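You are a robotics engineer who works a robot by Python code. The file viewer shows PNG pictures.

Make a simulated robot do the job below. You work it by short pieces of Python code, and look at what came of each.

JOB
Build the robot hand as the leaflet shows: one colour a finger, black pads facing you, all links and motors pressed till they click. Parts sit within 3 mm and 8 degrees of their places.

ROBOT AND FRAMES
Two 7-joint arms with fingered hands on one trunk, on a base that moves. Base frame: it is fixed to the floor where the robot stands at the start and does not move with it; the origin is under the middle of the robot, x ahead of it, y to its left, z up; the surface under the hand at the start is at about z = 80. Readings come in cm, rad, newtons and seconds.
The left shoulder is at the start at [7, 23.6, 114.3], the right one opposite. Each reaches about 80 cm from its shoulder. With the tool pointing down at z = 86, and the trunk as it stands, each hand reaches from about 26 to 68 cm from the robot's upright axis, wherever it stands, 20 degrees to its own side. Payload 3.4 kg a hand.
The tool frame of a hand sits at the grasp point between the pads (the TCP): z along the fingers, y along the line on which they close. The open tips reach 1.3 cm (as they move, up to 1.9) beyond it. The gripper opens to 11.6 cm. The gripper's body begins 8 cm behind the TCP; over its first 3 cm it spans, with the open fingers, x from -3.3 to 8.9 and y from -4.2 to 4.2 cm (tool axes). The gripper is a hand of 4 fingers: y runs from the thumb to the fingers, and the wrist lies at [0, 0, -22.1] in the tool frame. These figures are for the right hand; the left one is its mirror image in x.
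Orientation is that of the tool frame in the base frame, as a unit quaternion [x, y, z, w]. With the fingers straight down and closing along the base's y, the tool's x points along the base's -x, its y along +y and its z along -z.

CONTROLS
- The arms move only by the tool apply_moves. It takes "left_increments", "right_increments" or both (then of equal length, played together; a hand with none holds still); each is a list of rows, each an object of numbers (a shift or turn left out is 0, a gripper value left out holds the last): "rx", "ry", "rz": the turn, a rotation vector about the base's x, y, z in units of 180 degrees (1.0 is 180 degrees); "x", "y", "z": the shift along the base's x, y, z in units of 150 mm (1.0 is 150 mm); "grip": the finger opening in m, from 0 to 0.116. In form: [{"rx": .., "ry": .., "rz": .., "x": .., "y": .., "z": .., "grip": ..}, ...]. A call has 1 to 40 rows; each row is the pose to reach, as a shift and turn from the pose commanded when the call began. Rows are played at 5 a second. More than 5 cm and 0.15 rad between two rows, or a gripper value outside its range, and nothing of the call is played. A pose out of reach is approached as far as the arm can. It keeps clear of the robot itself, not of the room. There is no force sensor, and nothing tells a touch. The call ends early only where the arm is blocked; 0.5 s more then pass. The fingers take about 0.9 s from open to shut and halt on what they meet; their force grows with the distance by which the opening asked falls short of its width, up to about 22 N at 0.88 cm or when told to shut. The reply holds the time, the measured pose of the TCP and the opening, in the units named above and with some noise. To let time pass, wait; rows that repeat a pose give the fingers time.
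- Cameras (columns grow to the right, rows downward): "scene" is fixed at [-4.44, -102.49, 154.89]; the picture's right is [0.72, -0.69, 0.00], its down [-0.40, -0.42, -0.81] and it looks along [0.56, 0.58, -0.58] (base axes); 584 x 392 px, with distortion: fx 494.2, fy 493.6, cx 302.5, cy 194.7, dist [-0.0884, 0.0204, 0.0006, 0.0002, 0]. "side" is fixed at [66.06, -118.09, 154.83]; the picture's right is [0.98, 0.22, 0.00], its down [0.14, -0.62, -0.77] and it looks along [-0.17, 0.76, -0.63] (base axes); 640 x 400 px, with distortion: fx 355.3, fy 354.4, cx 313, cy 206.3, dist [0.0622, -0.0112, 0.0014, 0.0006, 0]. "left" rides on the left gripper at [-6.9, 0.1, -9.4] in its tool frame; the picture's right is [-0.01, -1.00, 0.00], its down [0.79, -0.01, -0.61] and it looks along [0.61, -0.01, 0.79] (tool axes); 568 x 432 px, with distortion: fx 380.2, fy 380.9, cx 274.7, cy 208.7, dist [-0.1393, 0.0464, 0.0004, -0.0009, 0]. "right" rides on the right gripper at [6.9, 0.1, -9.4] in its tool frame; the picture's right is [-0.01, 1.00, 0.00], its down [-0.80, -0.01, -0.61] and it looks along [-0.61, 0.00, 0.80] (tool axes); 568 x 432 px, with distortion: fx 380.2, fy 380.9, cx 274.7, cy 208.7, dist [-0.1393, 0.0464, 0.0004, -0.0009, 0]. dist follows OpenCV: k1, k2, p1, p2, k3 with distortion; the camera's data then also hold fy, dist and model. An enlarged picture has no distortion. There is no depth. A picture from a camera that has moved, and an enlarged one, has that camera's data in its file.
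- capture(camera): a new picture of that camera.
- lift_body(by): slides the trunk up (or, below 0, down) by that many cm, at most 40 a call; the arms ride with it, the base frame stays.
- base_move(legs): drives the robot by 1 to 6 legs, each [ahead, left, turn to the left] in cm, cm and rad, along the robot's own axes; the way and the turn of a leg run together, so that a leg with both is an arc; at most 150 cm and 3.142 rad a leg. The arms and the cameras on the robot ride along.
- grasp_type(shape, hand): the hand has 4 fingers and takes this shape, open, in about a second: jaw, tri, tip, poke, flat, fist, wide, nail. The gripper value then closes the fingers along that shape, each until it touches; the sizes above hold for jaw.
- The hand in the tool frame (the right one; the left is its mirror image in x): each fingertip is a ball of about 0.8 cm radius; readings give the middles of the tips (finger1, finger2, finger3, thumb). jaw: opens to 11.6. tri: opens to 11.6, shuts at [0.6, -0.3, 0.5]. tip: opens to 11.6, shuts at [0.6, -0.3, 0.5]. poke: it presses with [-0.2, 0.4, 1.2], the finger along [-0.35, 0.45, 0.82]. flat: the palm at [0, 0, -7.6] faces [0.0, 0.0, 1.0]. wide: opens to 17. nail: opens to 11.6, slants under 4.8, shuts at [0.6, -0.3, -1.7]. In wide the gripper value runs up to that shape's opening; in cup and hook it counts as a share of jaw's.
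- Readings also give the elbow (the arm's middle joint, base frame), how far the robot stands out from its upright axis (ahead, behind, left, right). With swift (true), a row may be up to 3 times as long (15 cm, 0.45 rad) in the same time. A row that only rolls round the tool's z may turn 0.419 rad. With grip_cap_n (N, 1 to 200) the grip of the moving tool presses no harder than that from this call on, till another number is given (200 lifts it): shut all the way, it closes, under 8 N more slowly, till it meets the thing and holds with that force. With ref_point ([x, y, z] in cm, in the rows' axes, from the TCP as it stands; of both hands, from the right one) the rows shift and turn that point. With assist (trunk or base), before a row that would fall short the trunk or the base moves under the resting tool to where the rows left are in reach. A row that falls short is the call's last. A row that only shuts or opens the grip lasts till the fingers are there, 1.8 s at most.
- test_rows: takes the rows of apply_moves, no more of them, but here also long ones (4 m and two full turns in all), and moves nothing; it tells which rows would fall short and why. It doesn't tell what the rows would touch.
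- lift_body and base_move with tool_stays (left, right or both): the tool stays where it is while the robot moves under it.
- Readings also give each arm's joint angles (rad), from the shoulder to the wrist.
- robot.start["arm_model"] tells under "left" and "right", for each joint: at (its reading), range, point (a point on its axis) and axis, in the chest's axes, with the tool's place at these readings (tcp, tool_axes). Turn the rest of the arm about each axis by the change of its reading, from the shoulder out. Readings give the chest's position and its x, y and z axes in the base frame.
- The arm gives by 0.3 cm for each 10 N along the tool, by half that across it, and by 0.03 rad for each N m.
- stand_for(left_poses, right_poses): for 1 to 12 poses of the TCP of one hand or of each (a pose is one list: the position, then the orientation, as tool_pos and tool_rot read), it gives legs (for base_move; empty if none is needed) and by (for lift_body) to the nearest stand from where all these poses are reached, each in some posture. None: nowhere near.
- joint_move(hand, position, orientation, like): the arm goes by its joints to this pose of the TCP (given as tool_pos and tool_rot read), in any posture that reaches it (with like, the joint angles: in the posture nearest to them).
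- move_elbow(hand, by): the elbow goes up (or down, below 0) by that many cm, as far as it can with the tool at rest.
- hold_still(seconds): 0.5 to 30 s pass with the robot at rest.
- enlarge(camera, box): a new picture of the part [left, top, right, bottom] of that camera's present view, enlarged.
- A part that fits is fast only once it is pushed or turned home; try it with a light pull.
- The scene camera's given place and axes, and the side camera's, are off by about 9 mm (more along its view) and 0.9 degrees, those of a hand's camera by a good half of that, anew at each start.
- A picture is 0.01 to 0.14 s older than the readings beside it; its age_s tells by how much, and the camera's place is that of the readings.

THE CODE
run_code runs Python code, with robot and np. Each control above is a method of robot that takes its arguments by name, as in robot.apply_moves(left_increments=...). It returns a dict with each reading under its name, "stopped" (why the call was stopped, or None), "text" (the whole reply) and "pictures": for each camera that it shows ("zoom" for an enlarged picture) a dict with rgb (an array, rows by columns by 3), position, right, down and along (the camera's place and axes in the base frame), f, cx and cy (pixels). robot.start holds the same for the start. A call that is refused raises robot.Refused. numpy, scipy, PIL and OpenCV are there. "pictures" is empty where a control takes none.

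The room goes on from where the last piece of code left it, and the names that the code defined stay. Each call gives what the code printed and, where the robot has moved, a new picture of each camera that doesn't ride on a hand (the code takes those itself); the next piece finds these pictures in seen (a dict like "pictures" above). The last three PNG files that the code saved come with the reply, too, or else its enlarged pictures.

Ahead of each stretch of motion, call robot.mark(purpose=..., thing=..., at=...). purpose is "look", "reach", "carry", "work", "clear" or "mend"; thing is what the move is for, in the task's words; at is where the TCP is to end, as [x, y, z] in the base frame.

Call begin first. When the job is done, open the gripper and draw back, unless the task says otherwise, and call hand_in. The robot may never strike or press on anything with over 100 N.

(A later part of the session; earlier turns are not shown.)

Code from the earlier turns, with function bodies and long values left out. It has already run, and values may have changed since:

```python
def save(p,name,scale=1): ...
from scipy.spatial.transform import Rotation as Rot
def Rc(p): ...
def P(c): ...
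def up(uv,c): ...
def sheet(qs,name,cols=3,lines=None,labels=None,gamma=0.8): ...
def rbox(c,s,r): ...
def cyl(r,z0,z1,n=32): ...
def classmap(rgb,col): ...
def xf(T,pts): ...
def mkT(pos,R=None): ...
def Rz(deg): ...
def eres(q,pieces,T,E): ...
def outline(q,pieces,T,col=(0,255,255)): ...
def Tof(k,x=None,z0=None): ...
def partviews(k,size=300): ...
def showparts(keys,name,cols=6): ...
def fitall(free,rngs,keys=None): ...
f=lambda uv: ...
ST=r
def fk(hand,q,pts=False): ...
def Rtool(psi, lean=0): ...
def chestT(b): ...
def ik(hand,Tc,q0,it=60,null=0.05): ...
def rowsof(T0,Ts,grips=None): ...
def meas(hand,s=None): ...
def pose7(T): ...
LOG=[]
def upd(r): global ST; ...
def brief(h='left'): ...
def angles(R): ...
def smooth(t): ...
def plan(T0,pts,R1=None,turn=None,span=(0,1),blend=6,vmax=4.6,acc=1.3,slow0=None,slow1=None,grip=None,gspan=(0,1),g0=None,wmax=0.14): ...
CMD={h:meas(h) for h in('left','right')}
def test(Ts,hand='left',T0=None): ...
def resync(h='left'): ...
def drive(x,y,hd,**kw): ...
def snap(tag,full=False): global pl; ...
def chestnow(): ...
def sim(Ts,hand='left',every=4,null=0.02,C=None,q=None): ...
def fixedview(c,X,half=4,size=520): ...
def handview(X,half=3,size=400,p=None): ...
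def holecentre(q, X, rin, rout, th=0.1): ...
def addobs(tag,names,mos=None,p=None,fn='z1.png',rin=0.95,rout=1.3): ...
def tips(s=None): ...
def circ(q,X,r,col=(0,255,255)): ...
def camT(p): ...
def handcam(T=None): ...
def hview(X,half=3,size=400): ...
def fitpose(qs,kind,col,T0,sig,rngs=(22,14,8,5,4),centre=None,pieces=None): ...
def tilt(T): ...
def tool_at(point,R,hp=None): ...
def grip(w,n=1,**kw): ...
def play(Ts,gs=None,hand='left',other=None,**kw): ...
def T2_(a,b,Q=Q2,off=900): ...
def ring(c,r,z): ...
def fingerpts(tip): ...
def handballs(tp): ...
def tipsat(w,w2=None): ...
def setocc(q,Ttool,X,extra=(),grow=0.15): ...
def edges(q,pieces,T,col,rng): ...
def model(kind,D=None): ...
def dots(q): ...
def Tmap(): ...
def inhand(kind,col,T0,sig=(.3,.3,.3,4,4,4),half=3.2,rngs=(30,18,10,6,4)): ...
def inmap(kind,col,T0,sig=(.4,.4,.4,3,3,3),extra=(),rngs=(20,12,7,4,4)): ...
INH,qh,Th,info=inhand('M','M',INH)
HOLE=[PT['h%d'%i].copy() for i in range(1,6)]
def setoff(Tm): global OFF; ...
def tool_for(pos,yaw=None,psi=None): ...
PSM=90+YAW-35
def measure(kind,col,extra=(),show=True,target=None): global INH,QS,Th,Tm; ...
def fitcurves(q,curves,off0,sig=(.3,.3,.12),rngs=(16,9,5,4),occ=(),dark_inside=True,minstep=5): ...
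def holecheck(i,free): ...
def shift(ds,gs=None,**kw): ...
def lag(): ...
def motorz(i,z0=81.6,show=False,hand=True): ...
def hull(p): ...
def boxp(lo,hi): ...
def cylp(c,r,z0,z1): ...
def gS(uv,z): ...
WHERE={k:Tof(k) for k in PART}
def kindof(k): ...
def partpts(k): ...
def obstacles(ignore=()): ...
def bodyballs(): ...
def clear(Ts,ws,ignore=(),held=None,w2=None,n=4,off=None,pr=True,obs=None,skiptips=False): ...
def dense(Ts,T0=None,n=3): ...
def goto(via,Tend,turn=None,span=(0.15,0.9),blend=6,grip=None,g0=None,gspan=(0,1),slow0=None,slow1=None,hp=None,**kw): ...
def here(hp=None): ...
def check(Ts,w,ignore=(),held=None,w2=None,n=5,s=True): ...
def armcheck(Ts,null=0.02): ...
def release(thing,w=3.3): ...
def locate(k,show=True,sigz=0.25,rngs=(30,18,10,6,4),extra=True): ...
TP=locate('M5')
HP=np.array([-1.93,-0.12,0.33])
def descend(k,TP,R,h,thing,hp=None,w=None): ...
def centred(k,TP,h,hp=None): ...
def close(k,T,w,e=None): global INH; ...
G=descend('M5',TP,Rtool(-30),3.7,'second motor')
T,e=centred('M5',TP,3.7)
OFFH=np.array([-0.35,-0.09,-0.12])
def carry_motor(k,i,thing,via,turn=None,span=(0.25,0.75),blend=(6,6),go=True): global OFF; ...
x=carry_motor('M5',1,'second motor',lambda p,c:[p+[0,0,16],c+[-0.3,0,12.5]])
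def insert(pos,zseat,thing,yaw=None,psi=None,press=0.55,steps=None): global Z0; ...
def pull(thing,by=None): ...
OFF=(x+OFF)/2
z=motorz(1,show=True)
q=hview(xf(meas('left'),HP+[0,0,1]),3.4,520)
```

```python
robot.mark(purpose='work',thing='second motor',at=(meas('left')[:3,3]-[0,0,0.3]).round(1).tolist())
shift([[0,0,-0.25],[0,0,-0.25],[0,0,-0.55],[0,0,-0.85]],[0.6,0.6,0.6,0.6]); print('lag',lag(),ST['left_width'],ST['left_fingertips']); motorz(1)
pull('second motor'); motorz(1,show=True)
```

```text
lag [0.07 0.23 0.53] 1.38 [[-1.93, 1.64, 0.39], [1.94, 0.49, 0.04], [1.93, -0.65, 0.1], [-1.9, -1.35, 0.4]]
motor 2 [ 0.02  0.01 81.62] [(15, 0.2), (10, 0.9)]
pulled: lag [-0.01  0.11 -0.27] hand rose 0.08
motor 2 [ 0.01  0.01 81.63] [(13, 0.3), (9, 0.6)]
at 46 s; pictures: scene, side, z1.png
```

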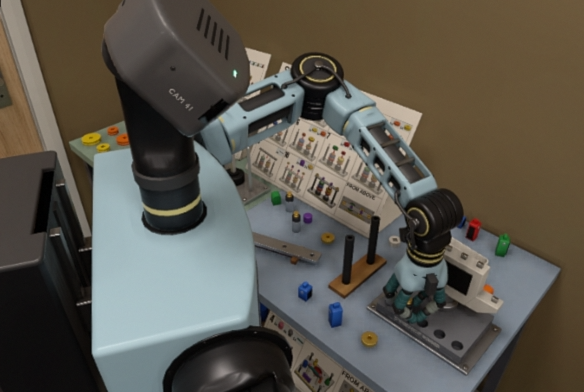

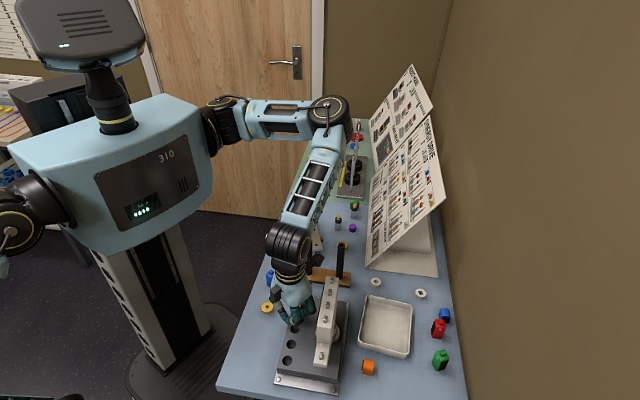

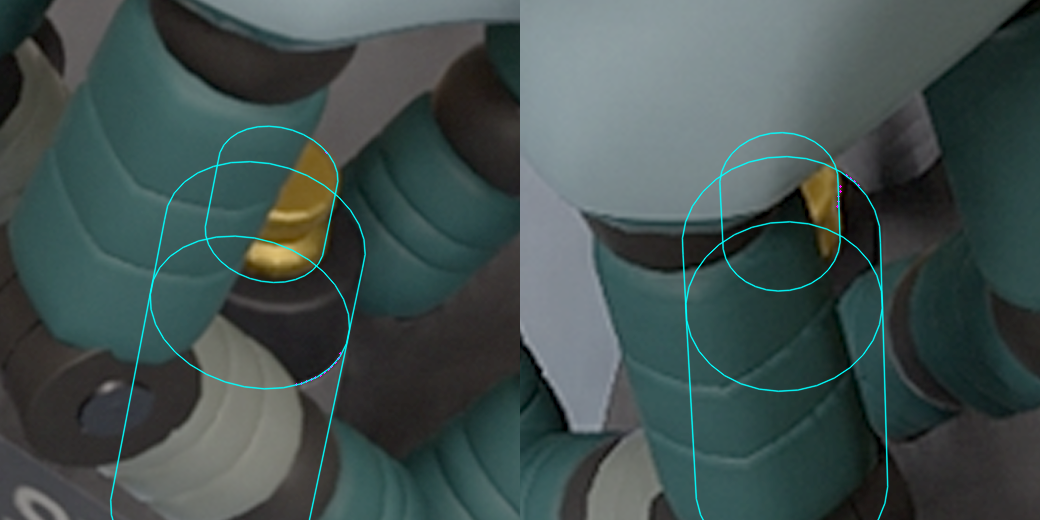

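```python
WHERE['M5']=mkT([*HOLE[1][:2],81.63]); HP=np.array([-1.93,-0.03,0.33])
def reach(k,prev,thing,R,h,via,hover=6.0,turn=None,span=(0.25,0.9),blend=(5,5),w=3.3,hp=None,go=True,minc=0.35,wrel=None):
    hp=HP if hp is None else hp
    X=xf(WHERE[k],np.array([0,0,h]))-OFF; Hv=tool_at(X+[0,0,hover],R,hp); wrel=wrel or w
    Ts,gs=goto(via(here(hp),X+[0,0,hover]),Hv,turn=turn,span=span,blend=list(blend),slow0=(1,1),hp=hp,grip=w,g0=wrel,gspan=(0.3,0.7))
    D=dense(Ts); a=clear(D,[g for g in gs for _ in range(3)],[prev[0]] if prev else [],n=5)
    if prev: clear(D,wrel,obs={n:v for n,v in obstacles().items() if n[:2]==prev[0]},n=1)
    ok=test(Ts); armcheck(Ts)
    if go and ok and a[0][1][0]>minc:
        if prev: release(prev[1],wrel)
        robot.mark(purpose='reach',thing=thing,at=(Hv[:3,3]-[0,0,hover]).round(1).tolist())
        play(Ts,gs); brief(); return locate(k)
TP=reach('M4',('M5','second motor'),'third motor',Rtool(PSM),3.7,lambda p,c:[p+[0,0,12],c+[0,-3,7]])
motorz(1,hand=False)
```

```text
clearance [('ppad', (0.32, 0)), ('palm', (0.63, 9)), ('M1', (0.99, 1)), ("M1'", (1.39, 1)), ('peg2', (1.61, 11))]
clearance [('M5', (0.6, 0))]
15 rows: every row is in reach
arm [('peg1', (7.6, 0)), ('peg2', (7.6, 0))] end q [ 1.59  1.77 -1.67  2.31 -1.63  1.51  0.41] q7 range 0.41 1.18
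motor 2 [ 0.01  0.01 81.63] [(30, 0.5), (19, 1.0)]
at 46 s; pictures: scene, side, 236_zoom.png, 237_zoom.png
```

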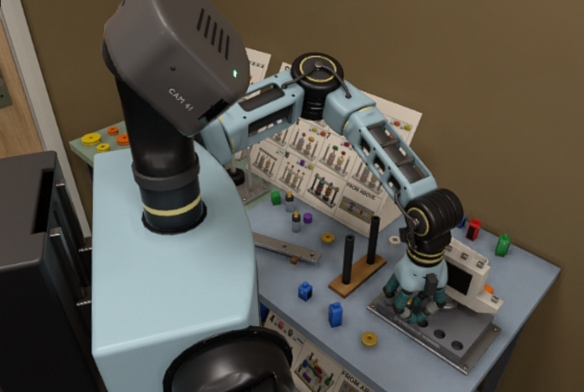

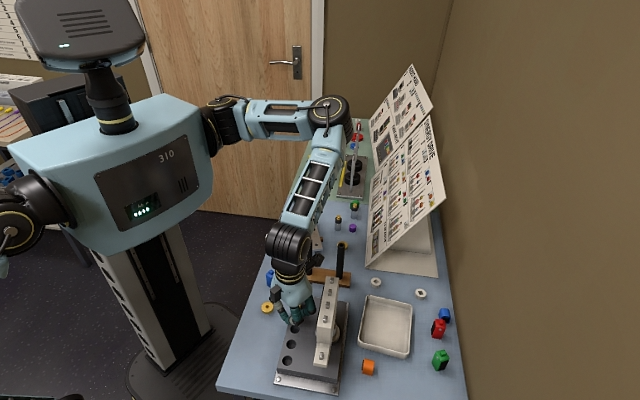

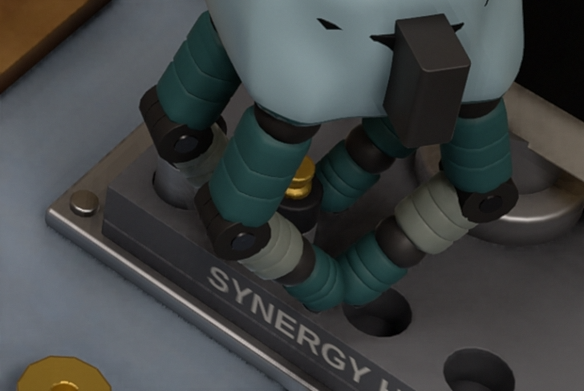

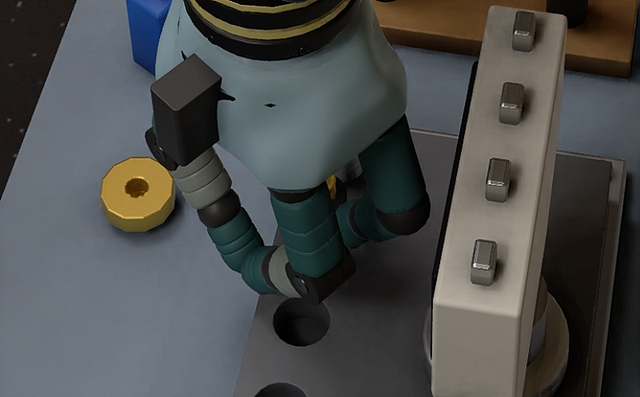

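```python
TP=reach('M4',('M5','second motor'),'third motor',Rtool(PSM),3.7,lambda p,c:[p+[0,0,12],c+[0,-3,7]],minc=0.25)
motorz(1,hand=False)
def grasp(k,TP,R,h,thing,hp=None,w=None,wc=0.6):
    global G
    G=descend(k,TP,R,h,thing,hp,w); T,e=centred(k,TP,h,hp)
    if np.abs(e[:2]).max()<0.2 and abs(e[2])<0.3: close(k,T,wc)
    elif np.abs(e).max()<0.5: close(k,T,wc,e)
    else: print('not closed'); return False
    return True
if TP is not None and np.abs(WHERE['M4'][:3,3]-TP[:3,3]).max()<0.7: grasp('M4',TP,Rtool(PSM),3.7,'third motor')
```

```text
clearance [('ppad', (0.32, 0)), ('palm', (0.63, 9)), ('M1', (0.99, 1)), ("M1'", (1.39, 1)), ('peg2', (1.61, 11))]
clearance [('M5', (0.6, 0))]
15 rows: every row is in reach
arm [('peg1', (7.6, 0)), ('peg2', (7.6, 0))] end q [ 1.59  1.77 -1.67  2.31 -1.63  1.51  0.41] q7 range 0.41 1.18
t 51.3 left [ 54.47 -40.22  90.04] psi/lean/side [57.9   0.11 -0.2 ] w 3.45 q [ 1.98  1.8  -2.02  2.31 -1.67  1.6   0.4 ] elbow [34.47, -16.72, 111.42] base [9.9, -61.53, -0.435] chest z 114.21
M4 pos [ 55.32 -38.62  80.18] yaw -0.0 tilt(x,y) [0. 0.] [(207, 0.6)] OFF here [-0.24 -0.14 -0.18]
motor 2 [ 0.01  0.02 81.63] [(161, 0.2), (156, 0.9)]
clearance [('bar', (0.83, 14)), ('pu2', (1.08, 14)), ('n1', (1.73, 13)), ('table', (2.83, 14))]
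off centre (tool) [-0.04 -0.02  0.1 ] [(211, 0.9)] pos [ 55.31 -38.54  80.12] yaw -0.0 tilt(x,y) [0. 0.]
held pos [ 55.34 -38.6   80.23] yaw 1.2 tilt(x,y) [-0.4  1.5] [(157, 0.4)] w 1.62 [[-1.95, 1.5, 0.36], [1.93, 0.47, 0.0], [1.85, -0.57, -0.06], [-1.94, -1.56, 0.23]]
at 54 s; pictures: scene, side, z1.png, z2.png
```

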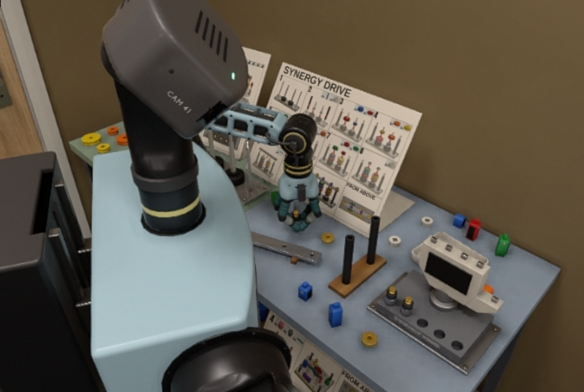

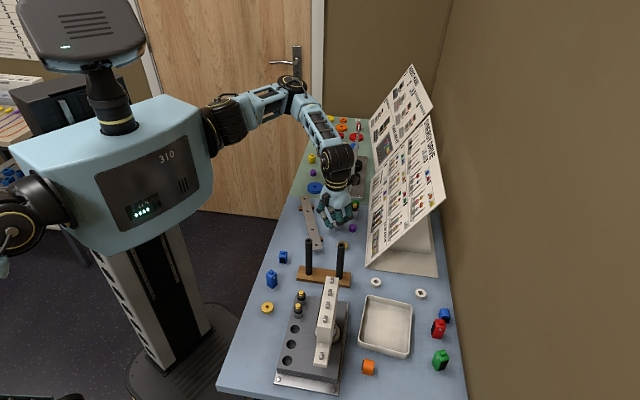

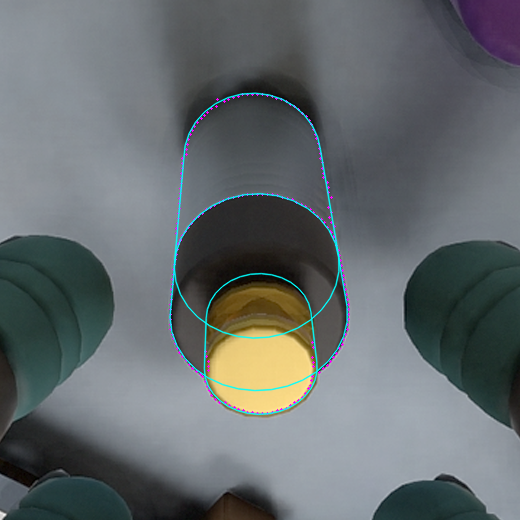

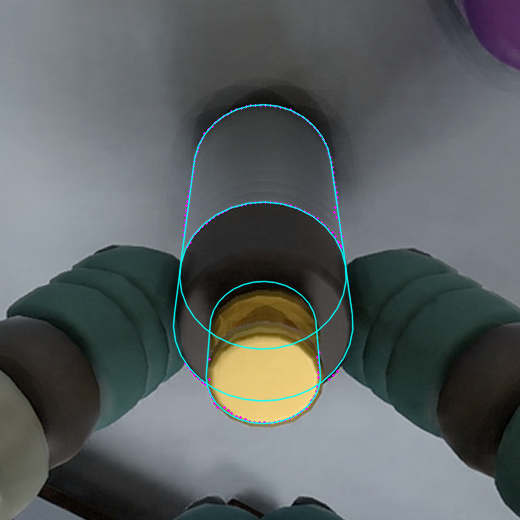

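```python
OFFH=np.array([-0.37,-0.07,-0.12])
x=carry_motor('M4',2,'third motor',lambda p,c:[p+[0,0,15.5],c+[-0.3,0,12]],blend=(7,6))
```

```text
clearance [('plate', (0.7, 50)), ('ppad', (0.83, 50)), ('palm', (1.15, 50)), ('M5', (1.2, 50)), ("M5'", (1.53, 50))]
19 rows: every row is in reach
arm [('rod4', (8.5, 0)), ('peg1', (8.7, 18))] end q [ 1.66  0.33 -1.8   1.63 -1.48  1.39  1.15] q7 range 0.41 1.15
t 58.8 left [ 50.63 -77.75  87.95] psi/lean/side [57.3  -0.97  1.3 ] w 1.48 q [ 1.77  0.3  -1.93  1.66 -1.38  1.29  1.15] elbow [52.49, -48.59, 118.82] base [9.9, -61.53, -0.435] chest z 114.22
hand pos [ 51.85 -75.99  83.92] yaw 2.1 tilt(x,y) [0.2 0. ] [(148, 0.5)] | map pos [ 51.64 -76.05  83.78] yaw 2.1 tilt(x,y) [ 0.2 -0.4] [(18, 0.2), (8, 0.7)] | OFF [-0.21 -0.07 -0.13] | in tool [-2.11 -0.13  2.07]
error to target [0.04 0.05 0.63]
hand camera OFF [-0.21 -0.06 -0.17] 70 0.49 error to target [0.03 0.05 0.59]
at 59 s; pictures: scene, side, z1.png, z2.png
```

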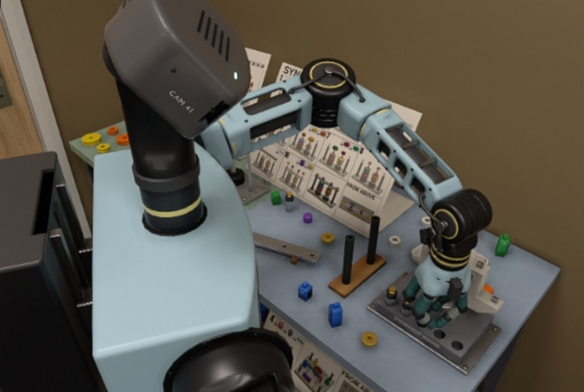

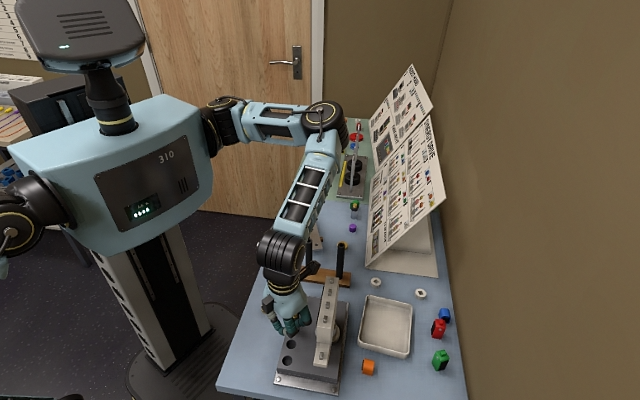

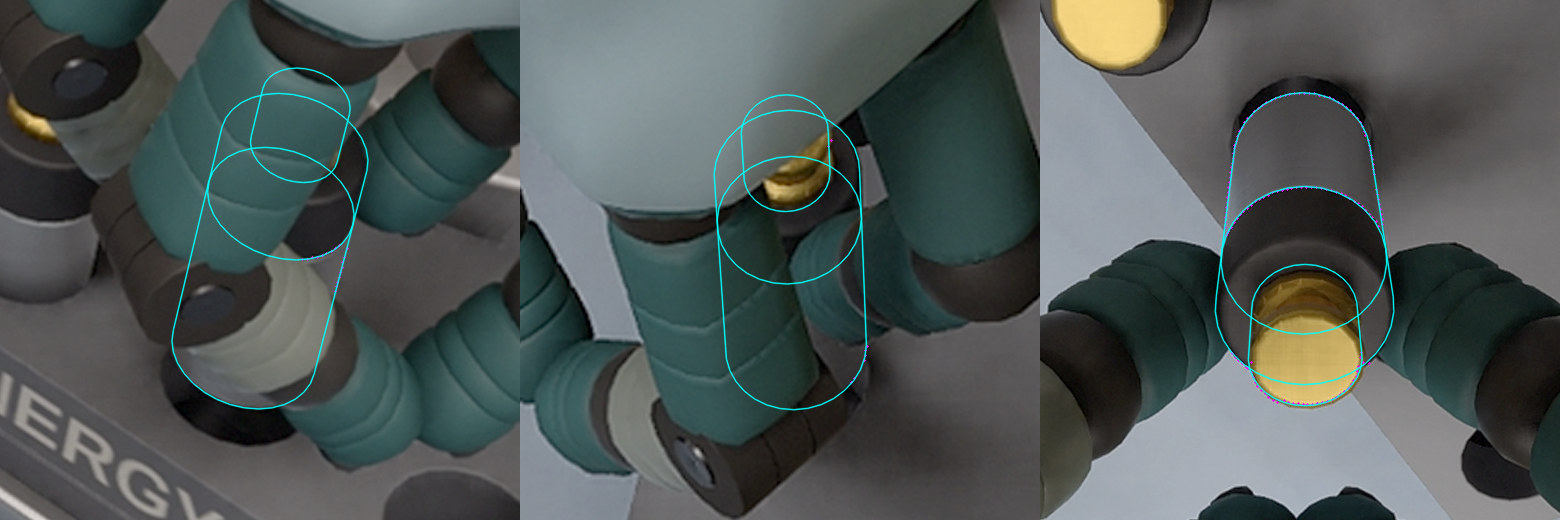

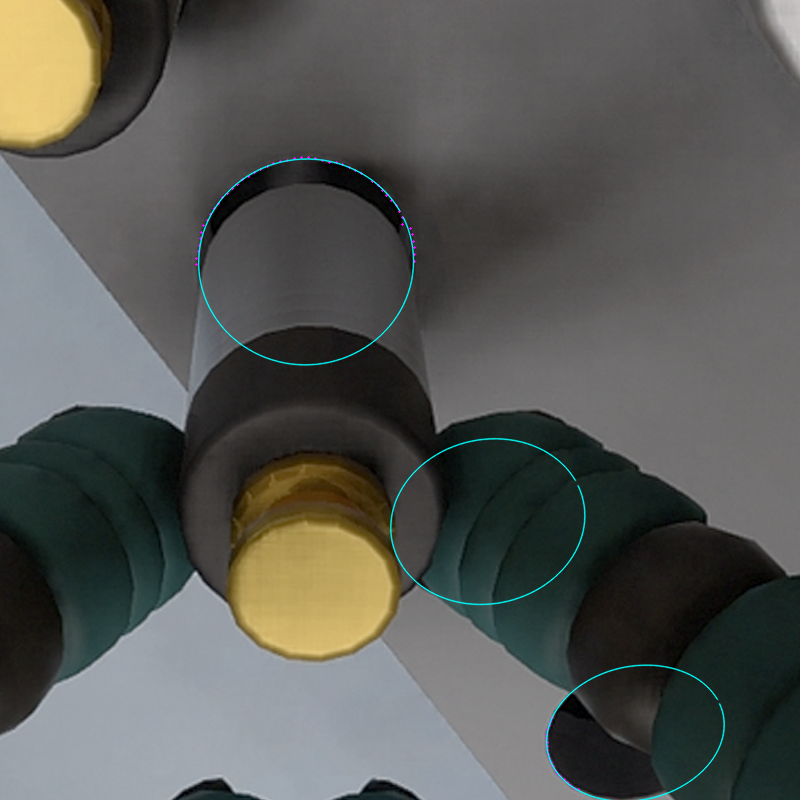

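```python
def seat_motor(i,thing):
    global OFF
    OFF=(x+OFF)/2
    insert(HOLE[i],81.63,thing,press=0.6); zz=(meas('left')@INH)[2,3]+OFF[2]; print('bottom by hand',round(zz,2))
    if zz<81.75 and lag()[2]>0.25:
        pull(thing,by=lag()[2]+0.3); motorz(i,show=True); print('bottom by hand',round((meas('left')@INH)[2,3]+OFF[2],2))
    q=hview(xf(meas('left'),HP+[0,0,1]),3.4,520); save(q,'z2.png')
seat_motor(2,'third motor')
```

```text
pressed: lag [ 0.07 -0.13  0.41] w 1.58
bottom by hand 81.45
pulled: lag [ 0.18 -0.01 -0.16] hand rose 0.14
motor 3 [ 0.02  0.01 81.62] [(10, 0.1), (10, 0.3)]
bottom by hand 81.57
at 62 s; pictures: scene, side, z1.png, z2.png
```

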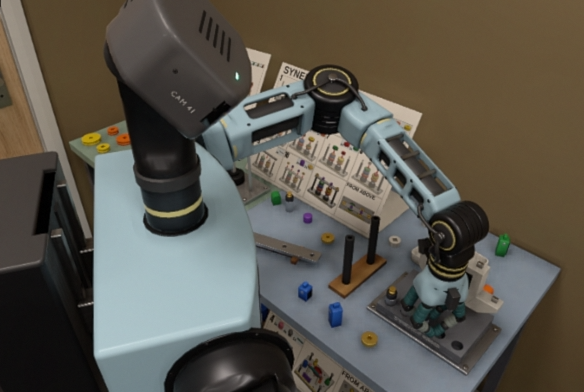

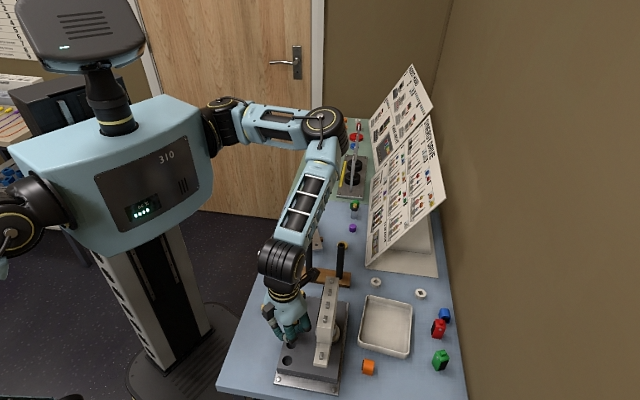

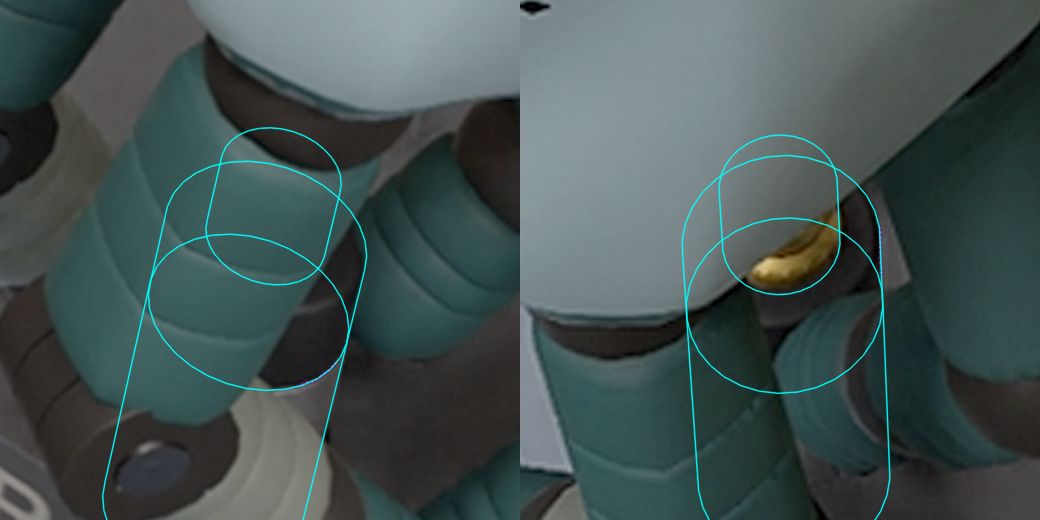

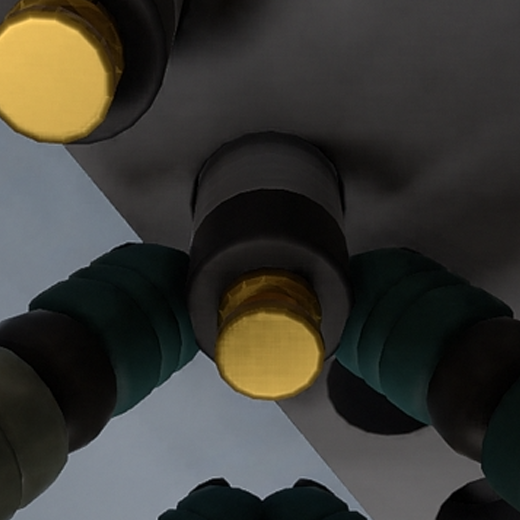

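```python
WHERE['M4']=mkT([*HOLE[2][:2],81.63])
TP=reach('M3',('M4','third motor'),'fourth motor',Rtool(PSM+5),3.7,lambda p,c:[p+[0,0,12.5],c+[-1.5,-4,7]],minc=0.25)
motorz(2,hand=False)
if TP is not None and np.abs(WHERE['M3'][:3,3]-TP[:3,3]).max()<0.7:
    if grasp('M3',TP,Rtool(PSM+5),3.7,'fourth motor') and ST['left_width']>1.2:
        OFFH=np.array([-0.28,-0.07,-0.14])
        x=carry_motor('M3',3,'fourth motor',lambda p,c:[p+[0,0,15.5],c+[-0.3,0,12.5]],blend=(7,6))
```

```text
clearance [('ppad', (0.59, 9)), ('palm', (0.91, 10)), ('M5', (1.38, 0)), ('plate', (1.62, 0)), ('shelf', (1.71, 0))]
clearance [('M4', (0.55, 0))]
18 rows: every row is in reach
arm [('peg1', (7.6, 0)), ('peg2', (7.6, 0))] end q [ 1.54  1.84 -1.61  2.1  -1.6   1.5   0.22] q7 range 0.22 1.16
t 68.5 left [ 58.7  -33.65  90.24] psi/lean/side [62.67  0.    0.  ] w 3.31 q [ 2.    1.86 -1.99  2.09 -1.68  1.62  0.21] elbow [33.5, -16.42, 110.97] base [9.9, -61.53, -0.435] chest z 114.41
M3 pos [ 59.4  -31.92  80.13] yaw -0.0 tilt(x,y) [0. 0.] [(199, 0.6)] OFF here [-0.32 -0.22 -0.13]
motor 3 [ 0.01  0.01 81.62] [(160, 0.3), (158, 0.8)]
clearance [('pu2', (1.08, 14)), ('Gt', (1.93, 13)), ('table', (2.83, 14)), ('leaf2', (3.06, 14))]
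off centre (tool) [ 0.02 -0.08  0.01] [(210, 0.6)] pos [ 59.24 -32.02  80.17] yaw -0.0 tilt(x,y) [0.  0.1]
held pos [ 59.3  -32.07  80.25] yaw -0.9 tilt(x,y) [-2.4  2.7] [(150, 0.5)] w 1.44 [[-1.9, 1.41, 0.57], [1.94, 0.45, 0.03], [1.9, -0.53, 0.07], [-1.75, -1.43, 0.41]]
clearance [('ppad', (0.63, 59)), ('plate', (0.7, 59)), ('palm', (0.95, 59)), ('shelf', (1.0, 59)), ('M4', (1.19, 59))]
22 rows: every row is in reach
arm [('rod4', (6.9, 0)), ('peg1', (8.7, 21))] end q [ 1.65  0.17 -1.8   1.41 -1.42  1.42  1.08] q7 range 0.22 1.09
t 77.1 left [ 50.99 -81.57  87.69] psi/lean/side [57.41 -0.76  3.77] w 1.34 q [ 1.72  0.16 -1.9   1.43 -1.32  1.34  1.07] elbow [51.61, -52.91, 117.72] base [9.9, -61.53, -0.435] chest z 114.48
hand pos [ 52.04 -79.67  83.88] yaw -5.6 tilt(x,y) [ 2.  -1.6] [(149, 0.3)] | map pos [ 51.71 -79.7   83.71] yaw -5.6 tilt(x,y) [ 2.  -1.6] [(24, 0.2), (0, None)] | OFF [-0.33 -0.03 -0.17] | in tool [-2.13 -0.07  1.84]
error to target [-0.05  0.01  0.56]
hand camera OFF [-0.4  -0.08 -0.15] 53 0.35 error to target [-0.13 -0.04  0.57]
at 77 s; pictures: scene, side, z1.png, z2.png
```

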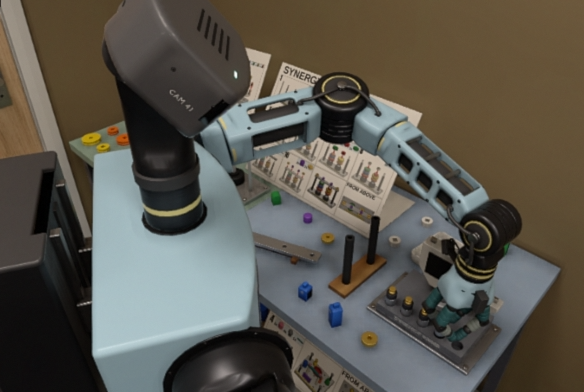

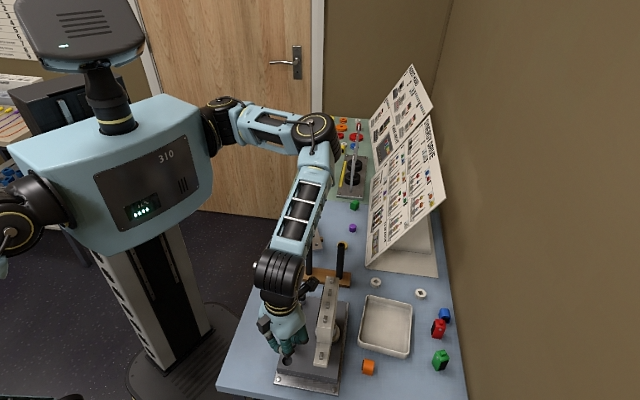

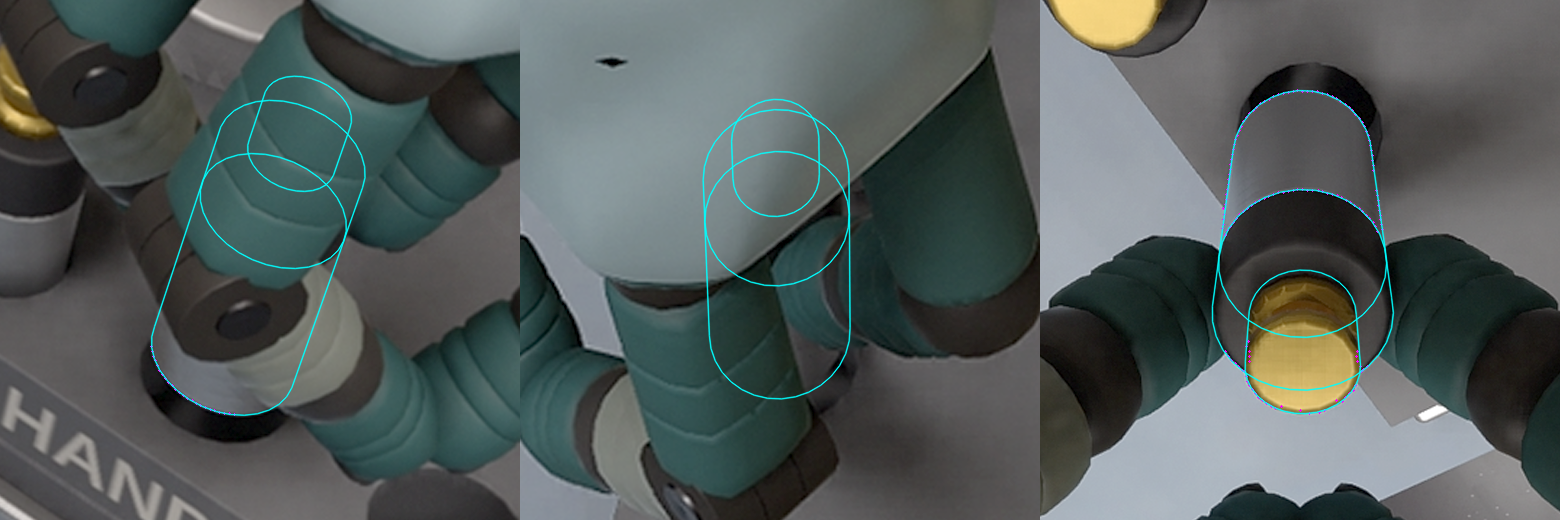

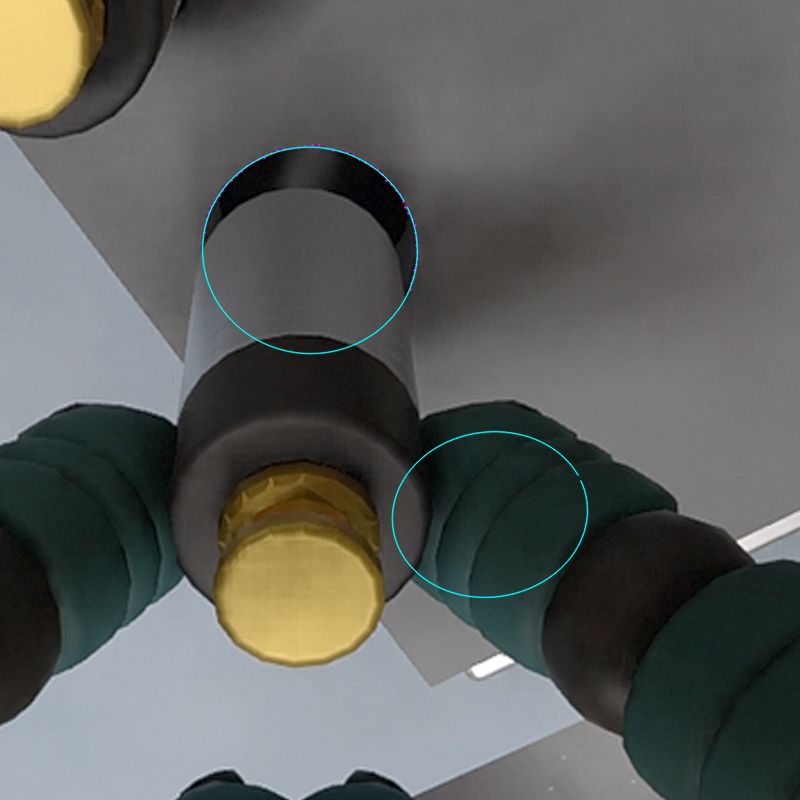

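```python
OFF=x*0.5+OFF*0.5
seat_motor(3,'fourth motor')
```

```text
pressed: lag [-0.06  0.07  0.59] w 1.34
bottom by hand 81.64
pulled: lag [ 0.04  0.09 -0.11] hand rose 0.19
motor 4 [-0.    0.01 81.63] [(4, 0.1), (0, None)]
bottom by hand 81.82
at 80 s; pictures: scene, side, z1.png, z2.png
```

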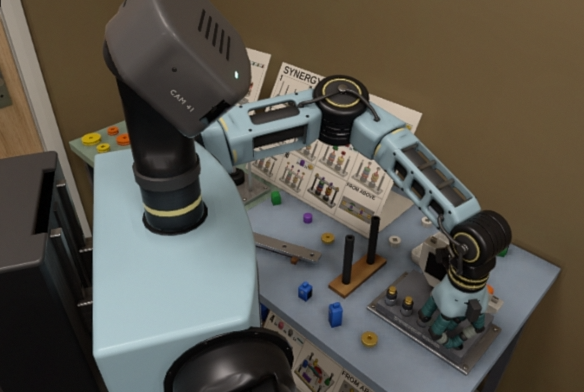

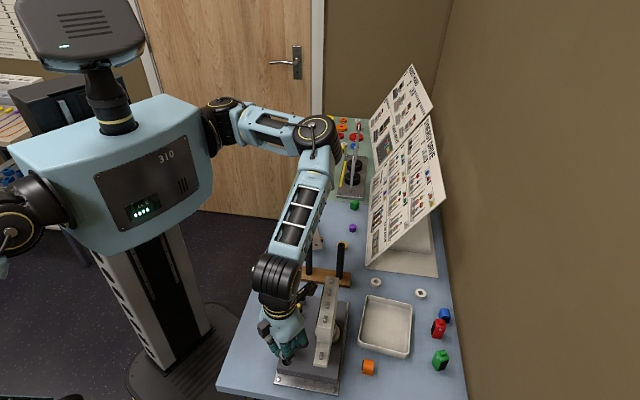

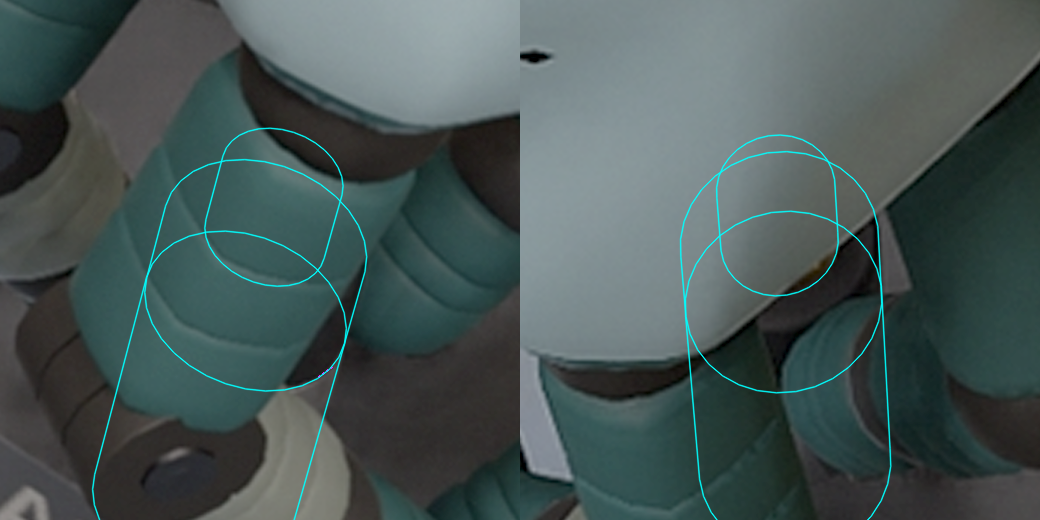

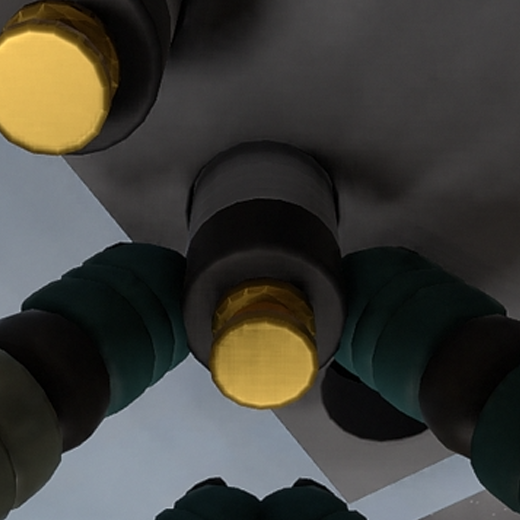

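```python
WHERE['M3']=mkT([*HOLE[3][:2],81.63])
def close(k,T,w,e=None):
    global INH
    INH=np.linalg.inv(meas('left'))@T
    if e is not None:
        d=meas('left')[:3,:3]@e; INH[:3,3]-=e; T1=CMD['left'].copy(); T1[:3,3]+=d; play([T1,T1.copy()],[None,w])
    else: grip(w)
    pre=INH.copy(); kd=kindof(k); INH,q,Th,info=inhand(kd,'M' if kd=='M' else k[0],INH,sig=(.2,.2,.1,3,3,3),rngs=(20,12,7,4))
    print('held',tilt(Th),info,'w',ST['left_width'],ST['left_fingertips'])
    sheet([dots(q)],'z2.png',cols=1,lines=outline(q,model(kd),Th),gamma=0.7)
    # the tilt forced by the table mostly goes once the part hangs free
    g=xf(np.linalg.inv(INH),HP); rv=Rot.from_matrix(pre[:3,:3].T@INH[:3,:3]).as_rotvec()*[0.35,0.35,1]
    Rn=pre[:3,:3]@Rot.from_rotvec(rv).as_matrix(); INH=mkT(HP-Rn@g,Rn)
obs=obstacles(['M2'])
for psi in (200,206,212,218,224,230):
    G=tool_at(WHERE['M2'][:3,3]+[0,0,3.8],Rtool(psi)); print(psi,clear([G],3.3,obs=obs,off=np.zeros(3),pr=False,n=3),clear([G],1.7,w2=0,obs=obs,off=np.zeros(3),pr=False,n=2))
TP=reach('M2',('M3','fourth motor'),'fifth motor',Rtool(214),3.8,lambda p,c:[p+[0,0,13],[55,-42,99],c+[0,-4,7]],turn=156,blend=(5,16,6),span=(0.13,0.92),minc=0.25,go=False)
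```

```text
200 [('Rm', (0.88, 0)), ('Yt', (1.27, 0)), ("Rm'", (1.58, 0))] [('Rm', (0.78, 0)), ("Rm'", (1.48, 0))]
206 [('Yt', (1.09, 0)), ('Rm', (1.14, 0)), ('Om', (1.58, 0))] [('Rm', (0.99, 0)), ("Rm'", (1.63, 0))]
212 [('Yt', (1.01, 0)), ('Rm', (1.38, 0)), ('Om', (1.41, 0))] [('Rm', (1.12, 0)), ('Om', (1.54, 0))]
218 [('Yt', (1.02, 0)), ('Om', (1.13, 0)), ("Om'", (1.49, 0))] [('Rm', (1.26, 0)), ('Om', (1.43, 0))]
224 [('Om', (0.99, 0)), ('Yt', (1.1, 0)), ("Om'", (1.18, 0))] [('Om', (1.3, 0)), ('Rm', (1.41, 0))]
230 [('Om', (0.85, 0)), ('Op', (0.98, 0)), ("Op'", (1.01, 0))] [('Om', (1.11, 0)), ("Om'", (1.32, 0))]
clearance [('palm', (0.82, 9)), ('ppad', (0.82, 9)), ('shelf', (0.88, 0)), ('rod4', (1.04, 64)), ('M4', (1.38, 0))]
clearance [('M3', (0.6, 0))]
30 rows: every row is in reach
arm [('peg1', (7.6, 0)), ('peg2', (7.6, 0))] end q [ 1.23  2.22 -1.62  1.32 -1.28  1.32  1.65] q7 range 1.09 1.97
at 80 s; pictures: scene, side
```

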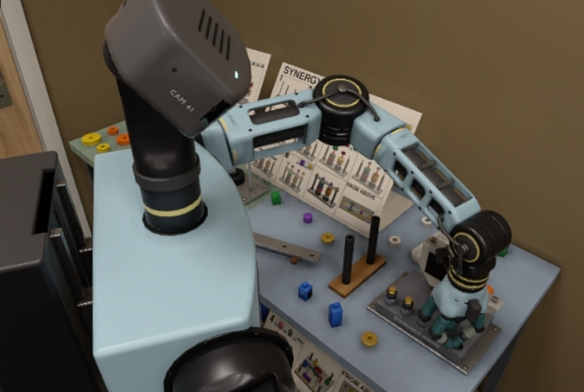

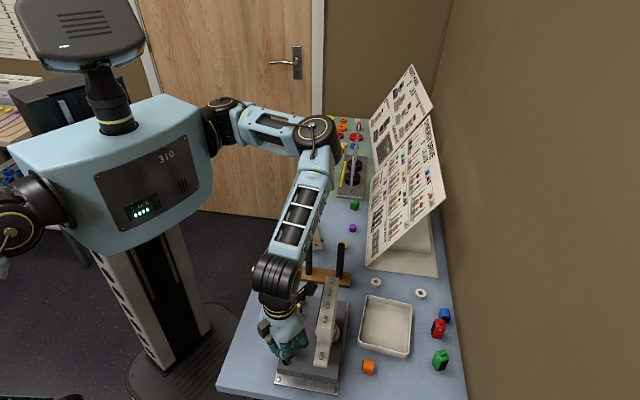

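```python
TP=reach('M2',('M3','fourth motor'),'fifth motor',Rtool(212),3.8,lambda p,c:[p+[0,0,14],[55,-42,101.5],c+[0,-4,8.5]],turn=156,blend=(5,16,6),span=(0.13,0.92),minc=0.25)
motorz(3,hand=False)
save(robot.capture(camera='left')['pictures']['left'],'z2.png',2)
```

```text
clearance [('ppad', (0.82, 0)), ('palm', (0.83, 9)), ('shelf', (0.88, 0)), ('M4', (1.38, 0)), ('plate', (1.63, 0))]
clearance [('M3', (0.6, 0))]
30 rows: every row is in reach
arm [('peg1', (7.6, 0)), ('peg2', (7.6, 0))] end q [ 1.23  2.22 -1.62  1.32 -1.28  1.32  1.62] q7 range 1.09 1.92
t 88.3 left [47.69  1.12 90.6 ] psi/lean/side [-147.7    -0.41   -0.24] w 3.2 q [ 1.55  2.24 -1.62  1.32 -1.55  1.52  1.65] elbow [22.23, -15.91, 114.3] base [9.9, -61.53, -0.435] chest z 114.24
M2 pos [45.9   0.13 80.32] yaw 0.0 tilt(x,y) [-0. -0.] [(212, 0.5)] OFF here [ 0.04 -0.25 -0.32]
motor 4 [-0.01 -0.01 81.74] [(162, 0.3), (162, 0.7)]
at 88 s; pictures: scene, side, z1.png, z2.png
```

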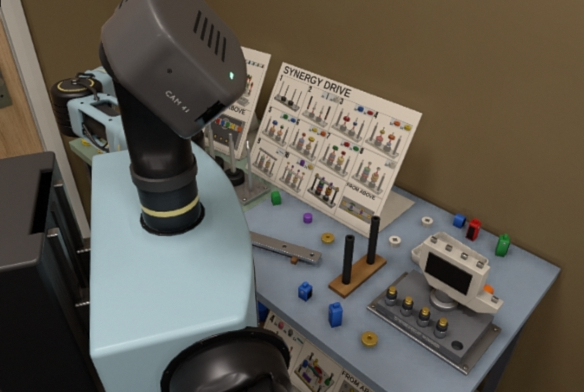

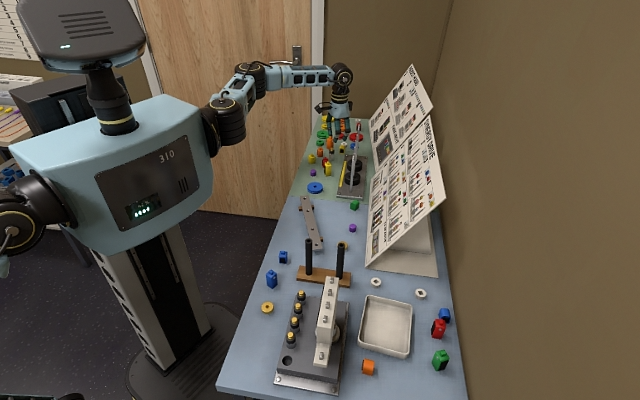

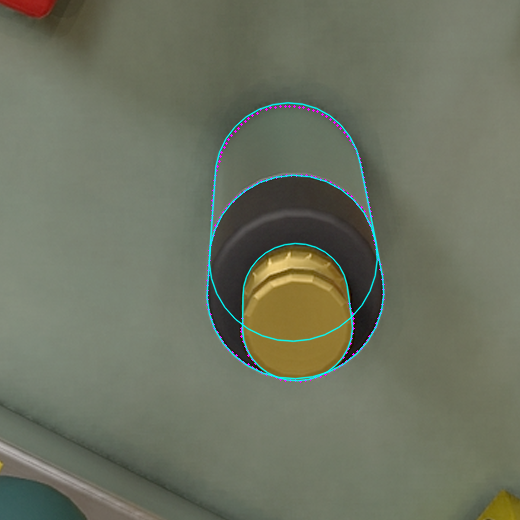

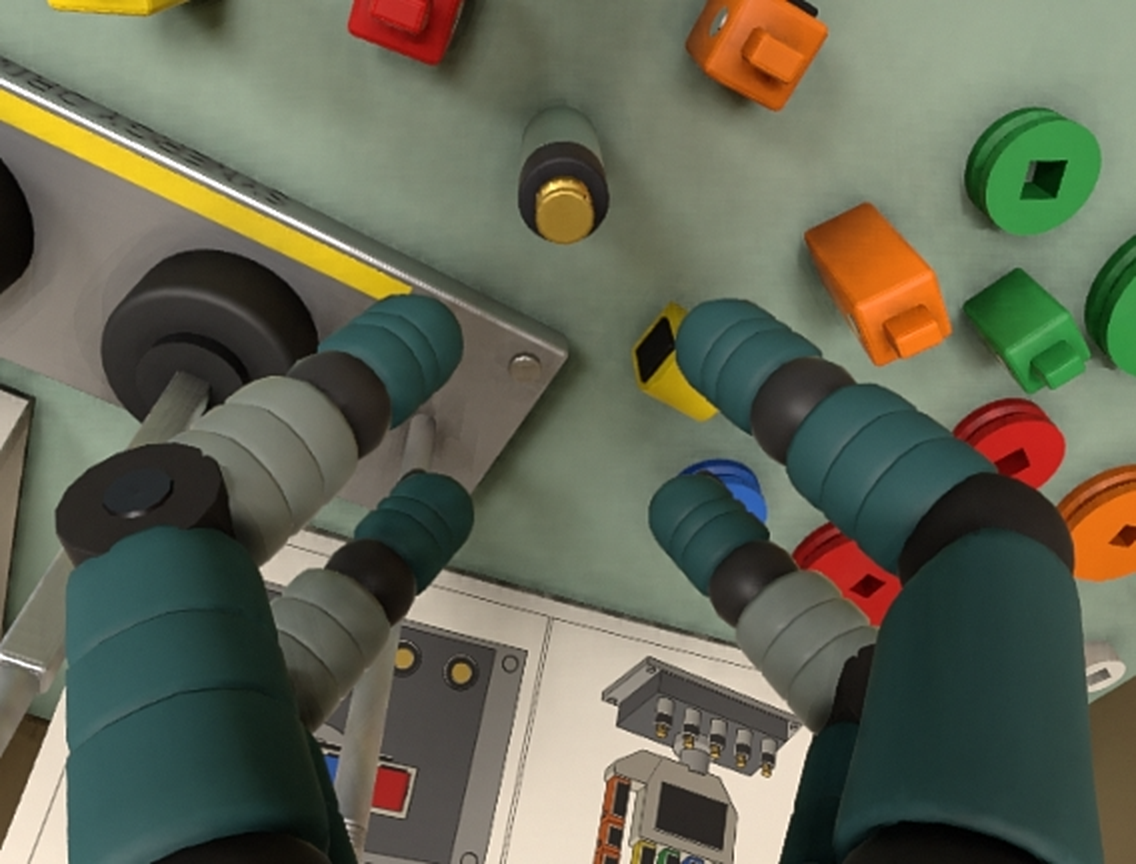

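```python
qs=[];ls={}
for i in range(4):
    T0=mkT([*HOLE[i][:2],81.63]); X=T0[:3,3]+[0,0,3.5]; qq=[fixedview(c,X,2.8,400) for c in 'SD']
    T,info=fitpose(qq,'M','M',T0,[.1,.1,.3,3,3,.01],rngs=(12,7,4,4),pieces=model('M')[1:],centre=T0[:3,3]); print(i+1,tilt(T),T[:3,3]-T0[:3,3],info)
    motorz(i,hand=False)
    for q in qq: ls[len(qs)]=outline(q,model('M')[1:],T0); qs.append(q)
sheet(qs,'z1.png',cols=4,lines=ls,gamma=0.7)
for l in LOG[-6:]: print(l['time_s'],l['left_tool_pos'],l['left_width'],l['left_fingertips'],l['chest position'])
```

```text
1 pos [ 51.28 -68.9   81.63] yaw 0.0 tilt(x,y) [ 0.2 -0.1] [-0.    0.02  0.  ] [(113, 0.2), (112, 0.5)]
motor 1 [ 0.01  0.01 81.63] [(159, 0.3), (157, 0.6)]
2 pos [ 51.44 -72.48  81.62] yaw 0.0 tilt(x,y) [ 0.2 -0.2] [-0.01  0.04 -0.01] [(115, 0.3), (111, 0.9)]
motor 2 [ 0.01  0.02 81.63] [(161, 0.3), (156, 0.8)]
3 pos [ 51.6  -76.1   81.63] yaw 0.0 tilt(x,y) [ 0.2 -0. ] [-0.  0. -0.] [(116, 0.2), (115, 0.6)]
motor 3 [ 0.01  0.01 81.62] [(160, 0.3), (158, 0.8)]
4 pos [ 51.75 -79.71  81.74] yaw 0.0 tilt(x,y) [ 0.1 -0.1] [-0.01 -0.01  0.11] [(116, 0.2), (116, 0.4)]
motor 4 [-0.01 -0.01 81.74] [(162, 0.3), (162, 0.7)]
71.4 [58.26, -33.65, 84.21] 1.44 [[-1.9, 1.41, 0.57], [1.94, 0.45, 0.03], [1.9, -0.53, 0.07], [-1.75, -1.43, 0.41]] [9.72, -61.35, 114.29]
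77.1 [50.99, -81.57, 87.69] 1.34 [[-1.92, 1.54, 0.42], [1.88, 0.57, 0.2], [1.89, -0.58, 0.13], [-1.83, -1.42, 0.42]] [9.64, -61.53, 114.48]
79.2 [50.91, -81.36, 85.6] 1.34 [[-1.92, 1.54, 0.42], [1.88, 0.57, 0.2], [1.89, -0.58, 0.13], [-1.83, -1.42, 0.42]] [9.8, -61.55, 114.47]
79.8 [51.01, -81.34, 85.79] 1.26 [[-1.92, 1.54, 0.42], [1.88, 0.57, 0.2], [1.89, -0.58, 0.13], [-1.77, -1.4, 0.37]] [9.76, -61.48, 114.5]
81.1 [51.02, -81.28, 86.15] 3.22 [[-1.86, 2.48, 0.53], [1.88, 2.39, 0.52], [1.84, -2.33, 0.55], [-1.81, -2.5, 0.49]] [9.87, -61.57, 114.37]
88.3 [47.69, 1.12, 90.6] 3.2 [[-1.84, 2.37, 0.52], [1.88, 2.39, 0.52], [1.84, -2.33, 0.55], [-1.81, -2.5, 0.49]] [9.66, -61.3, 114.24]
at 88 s; pictures: z1.png
```

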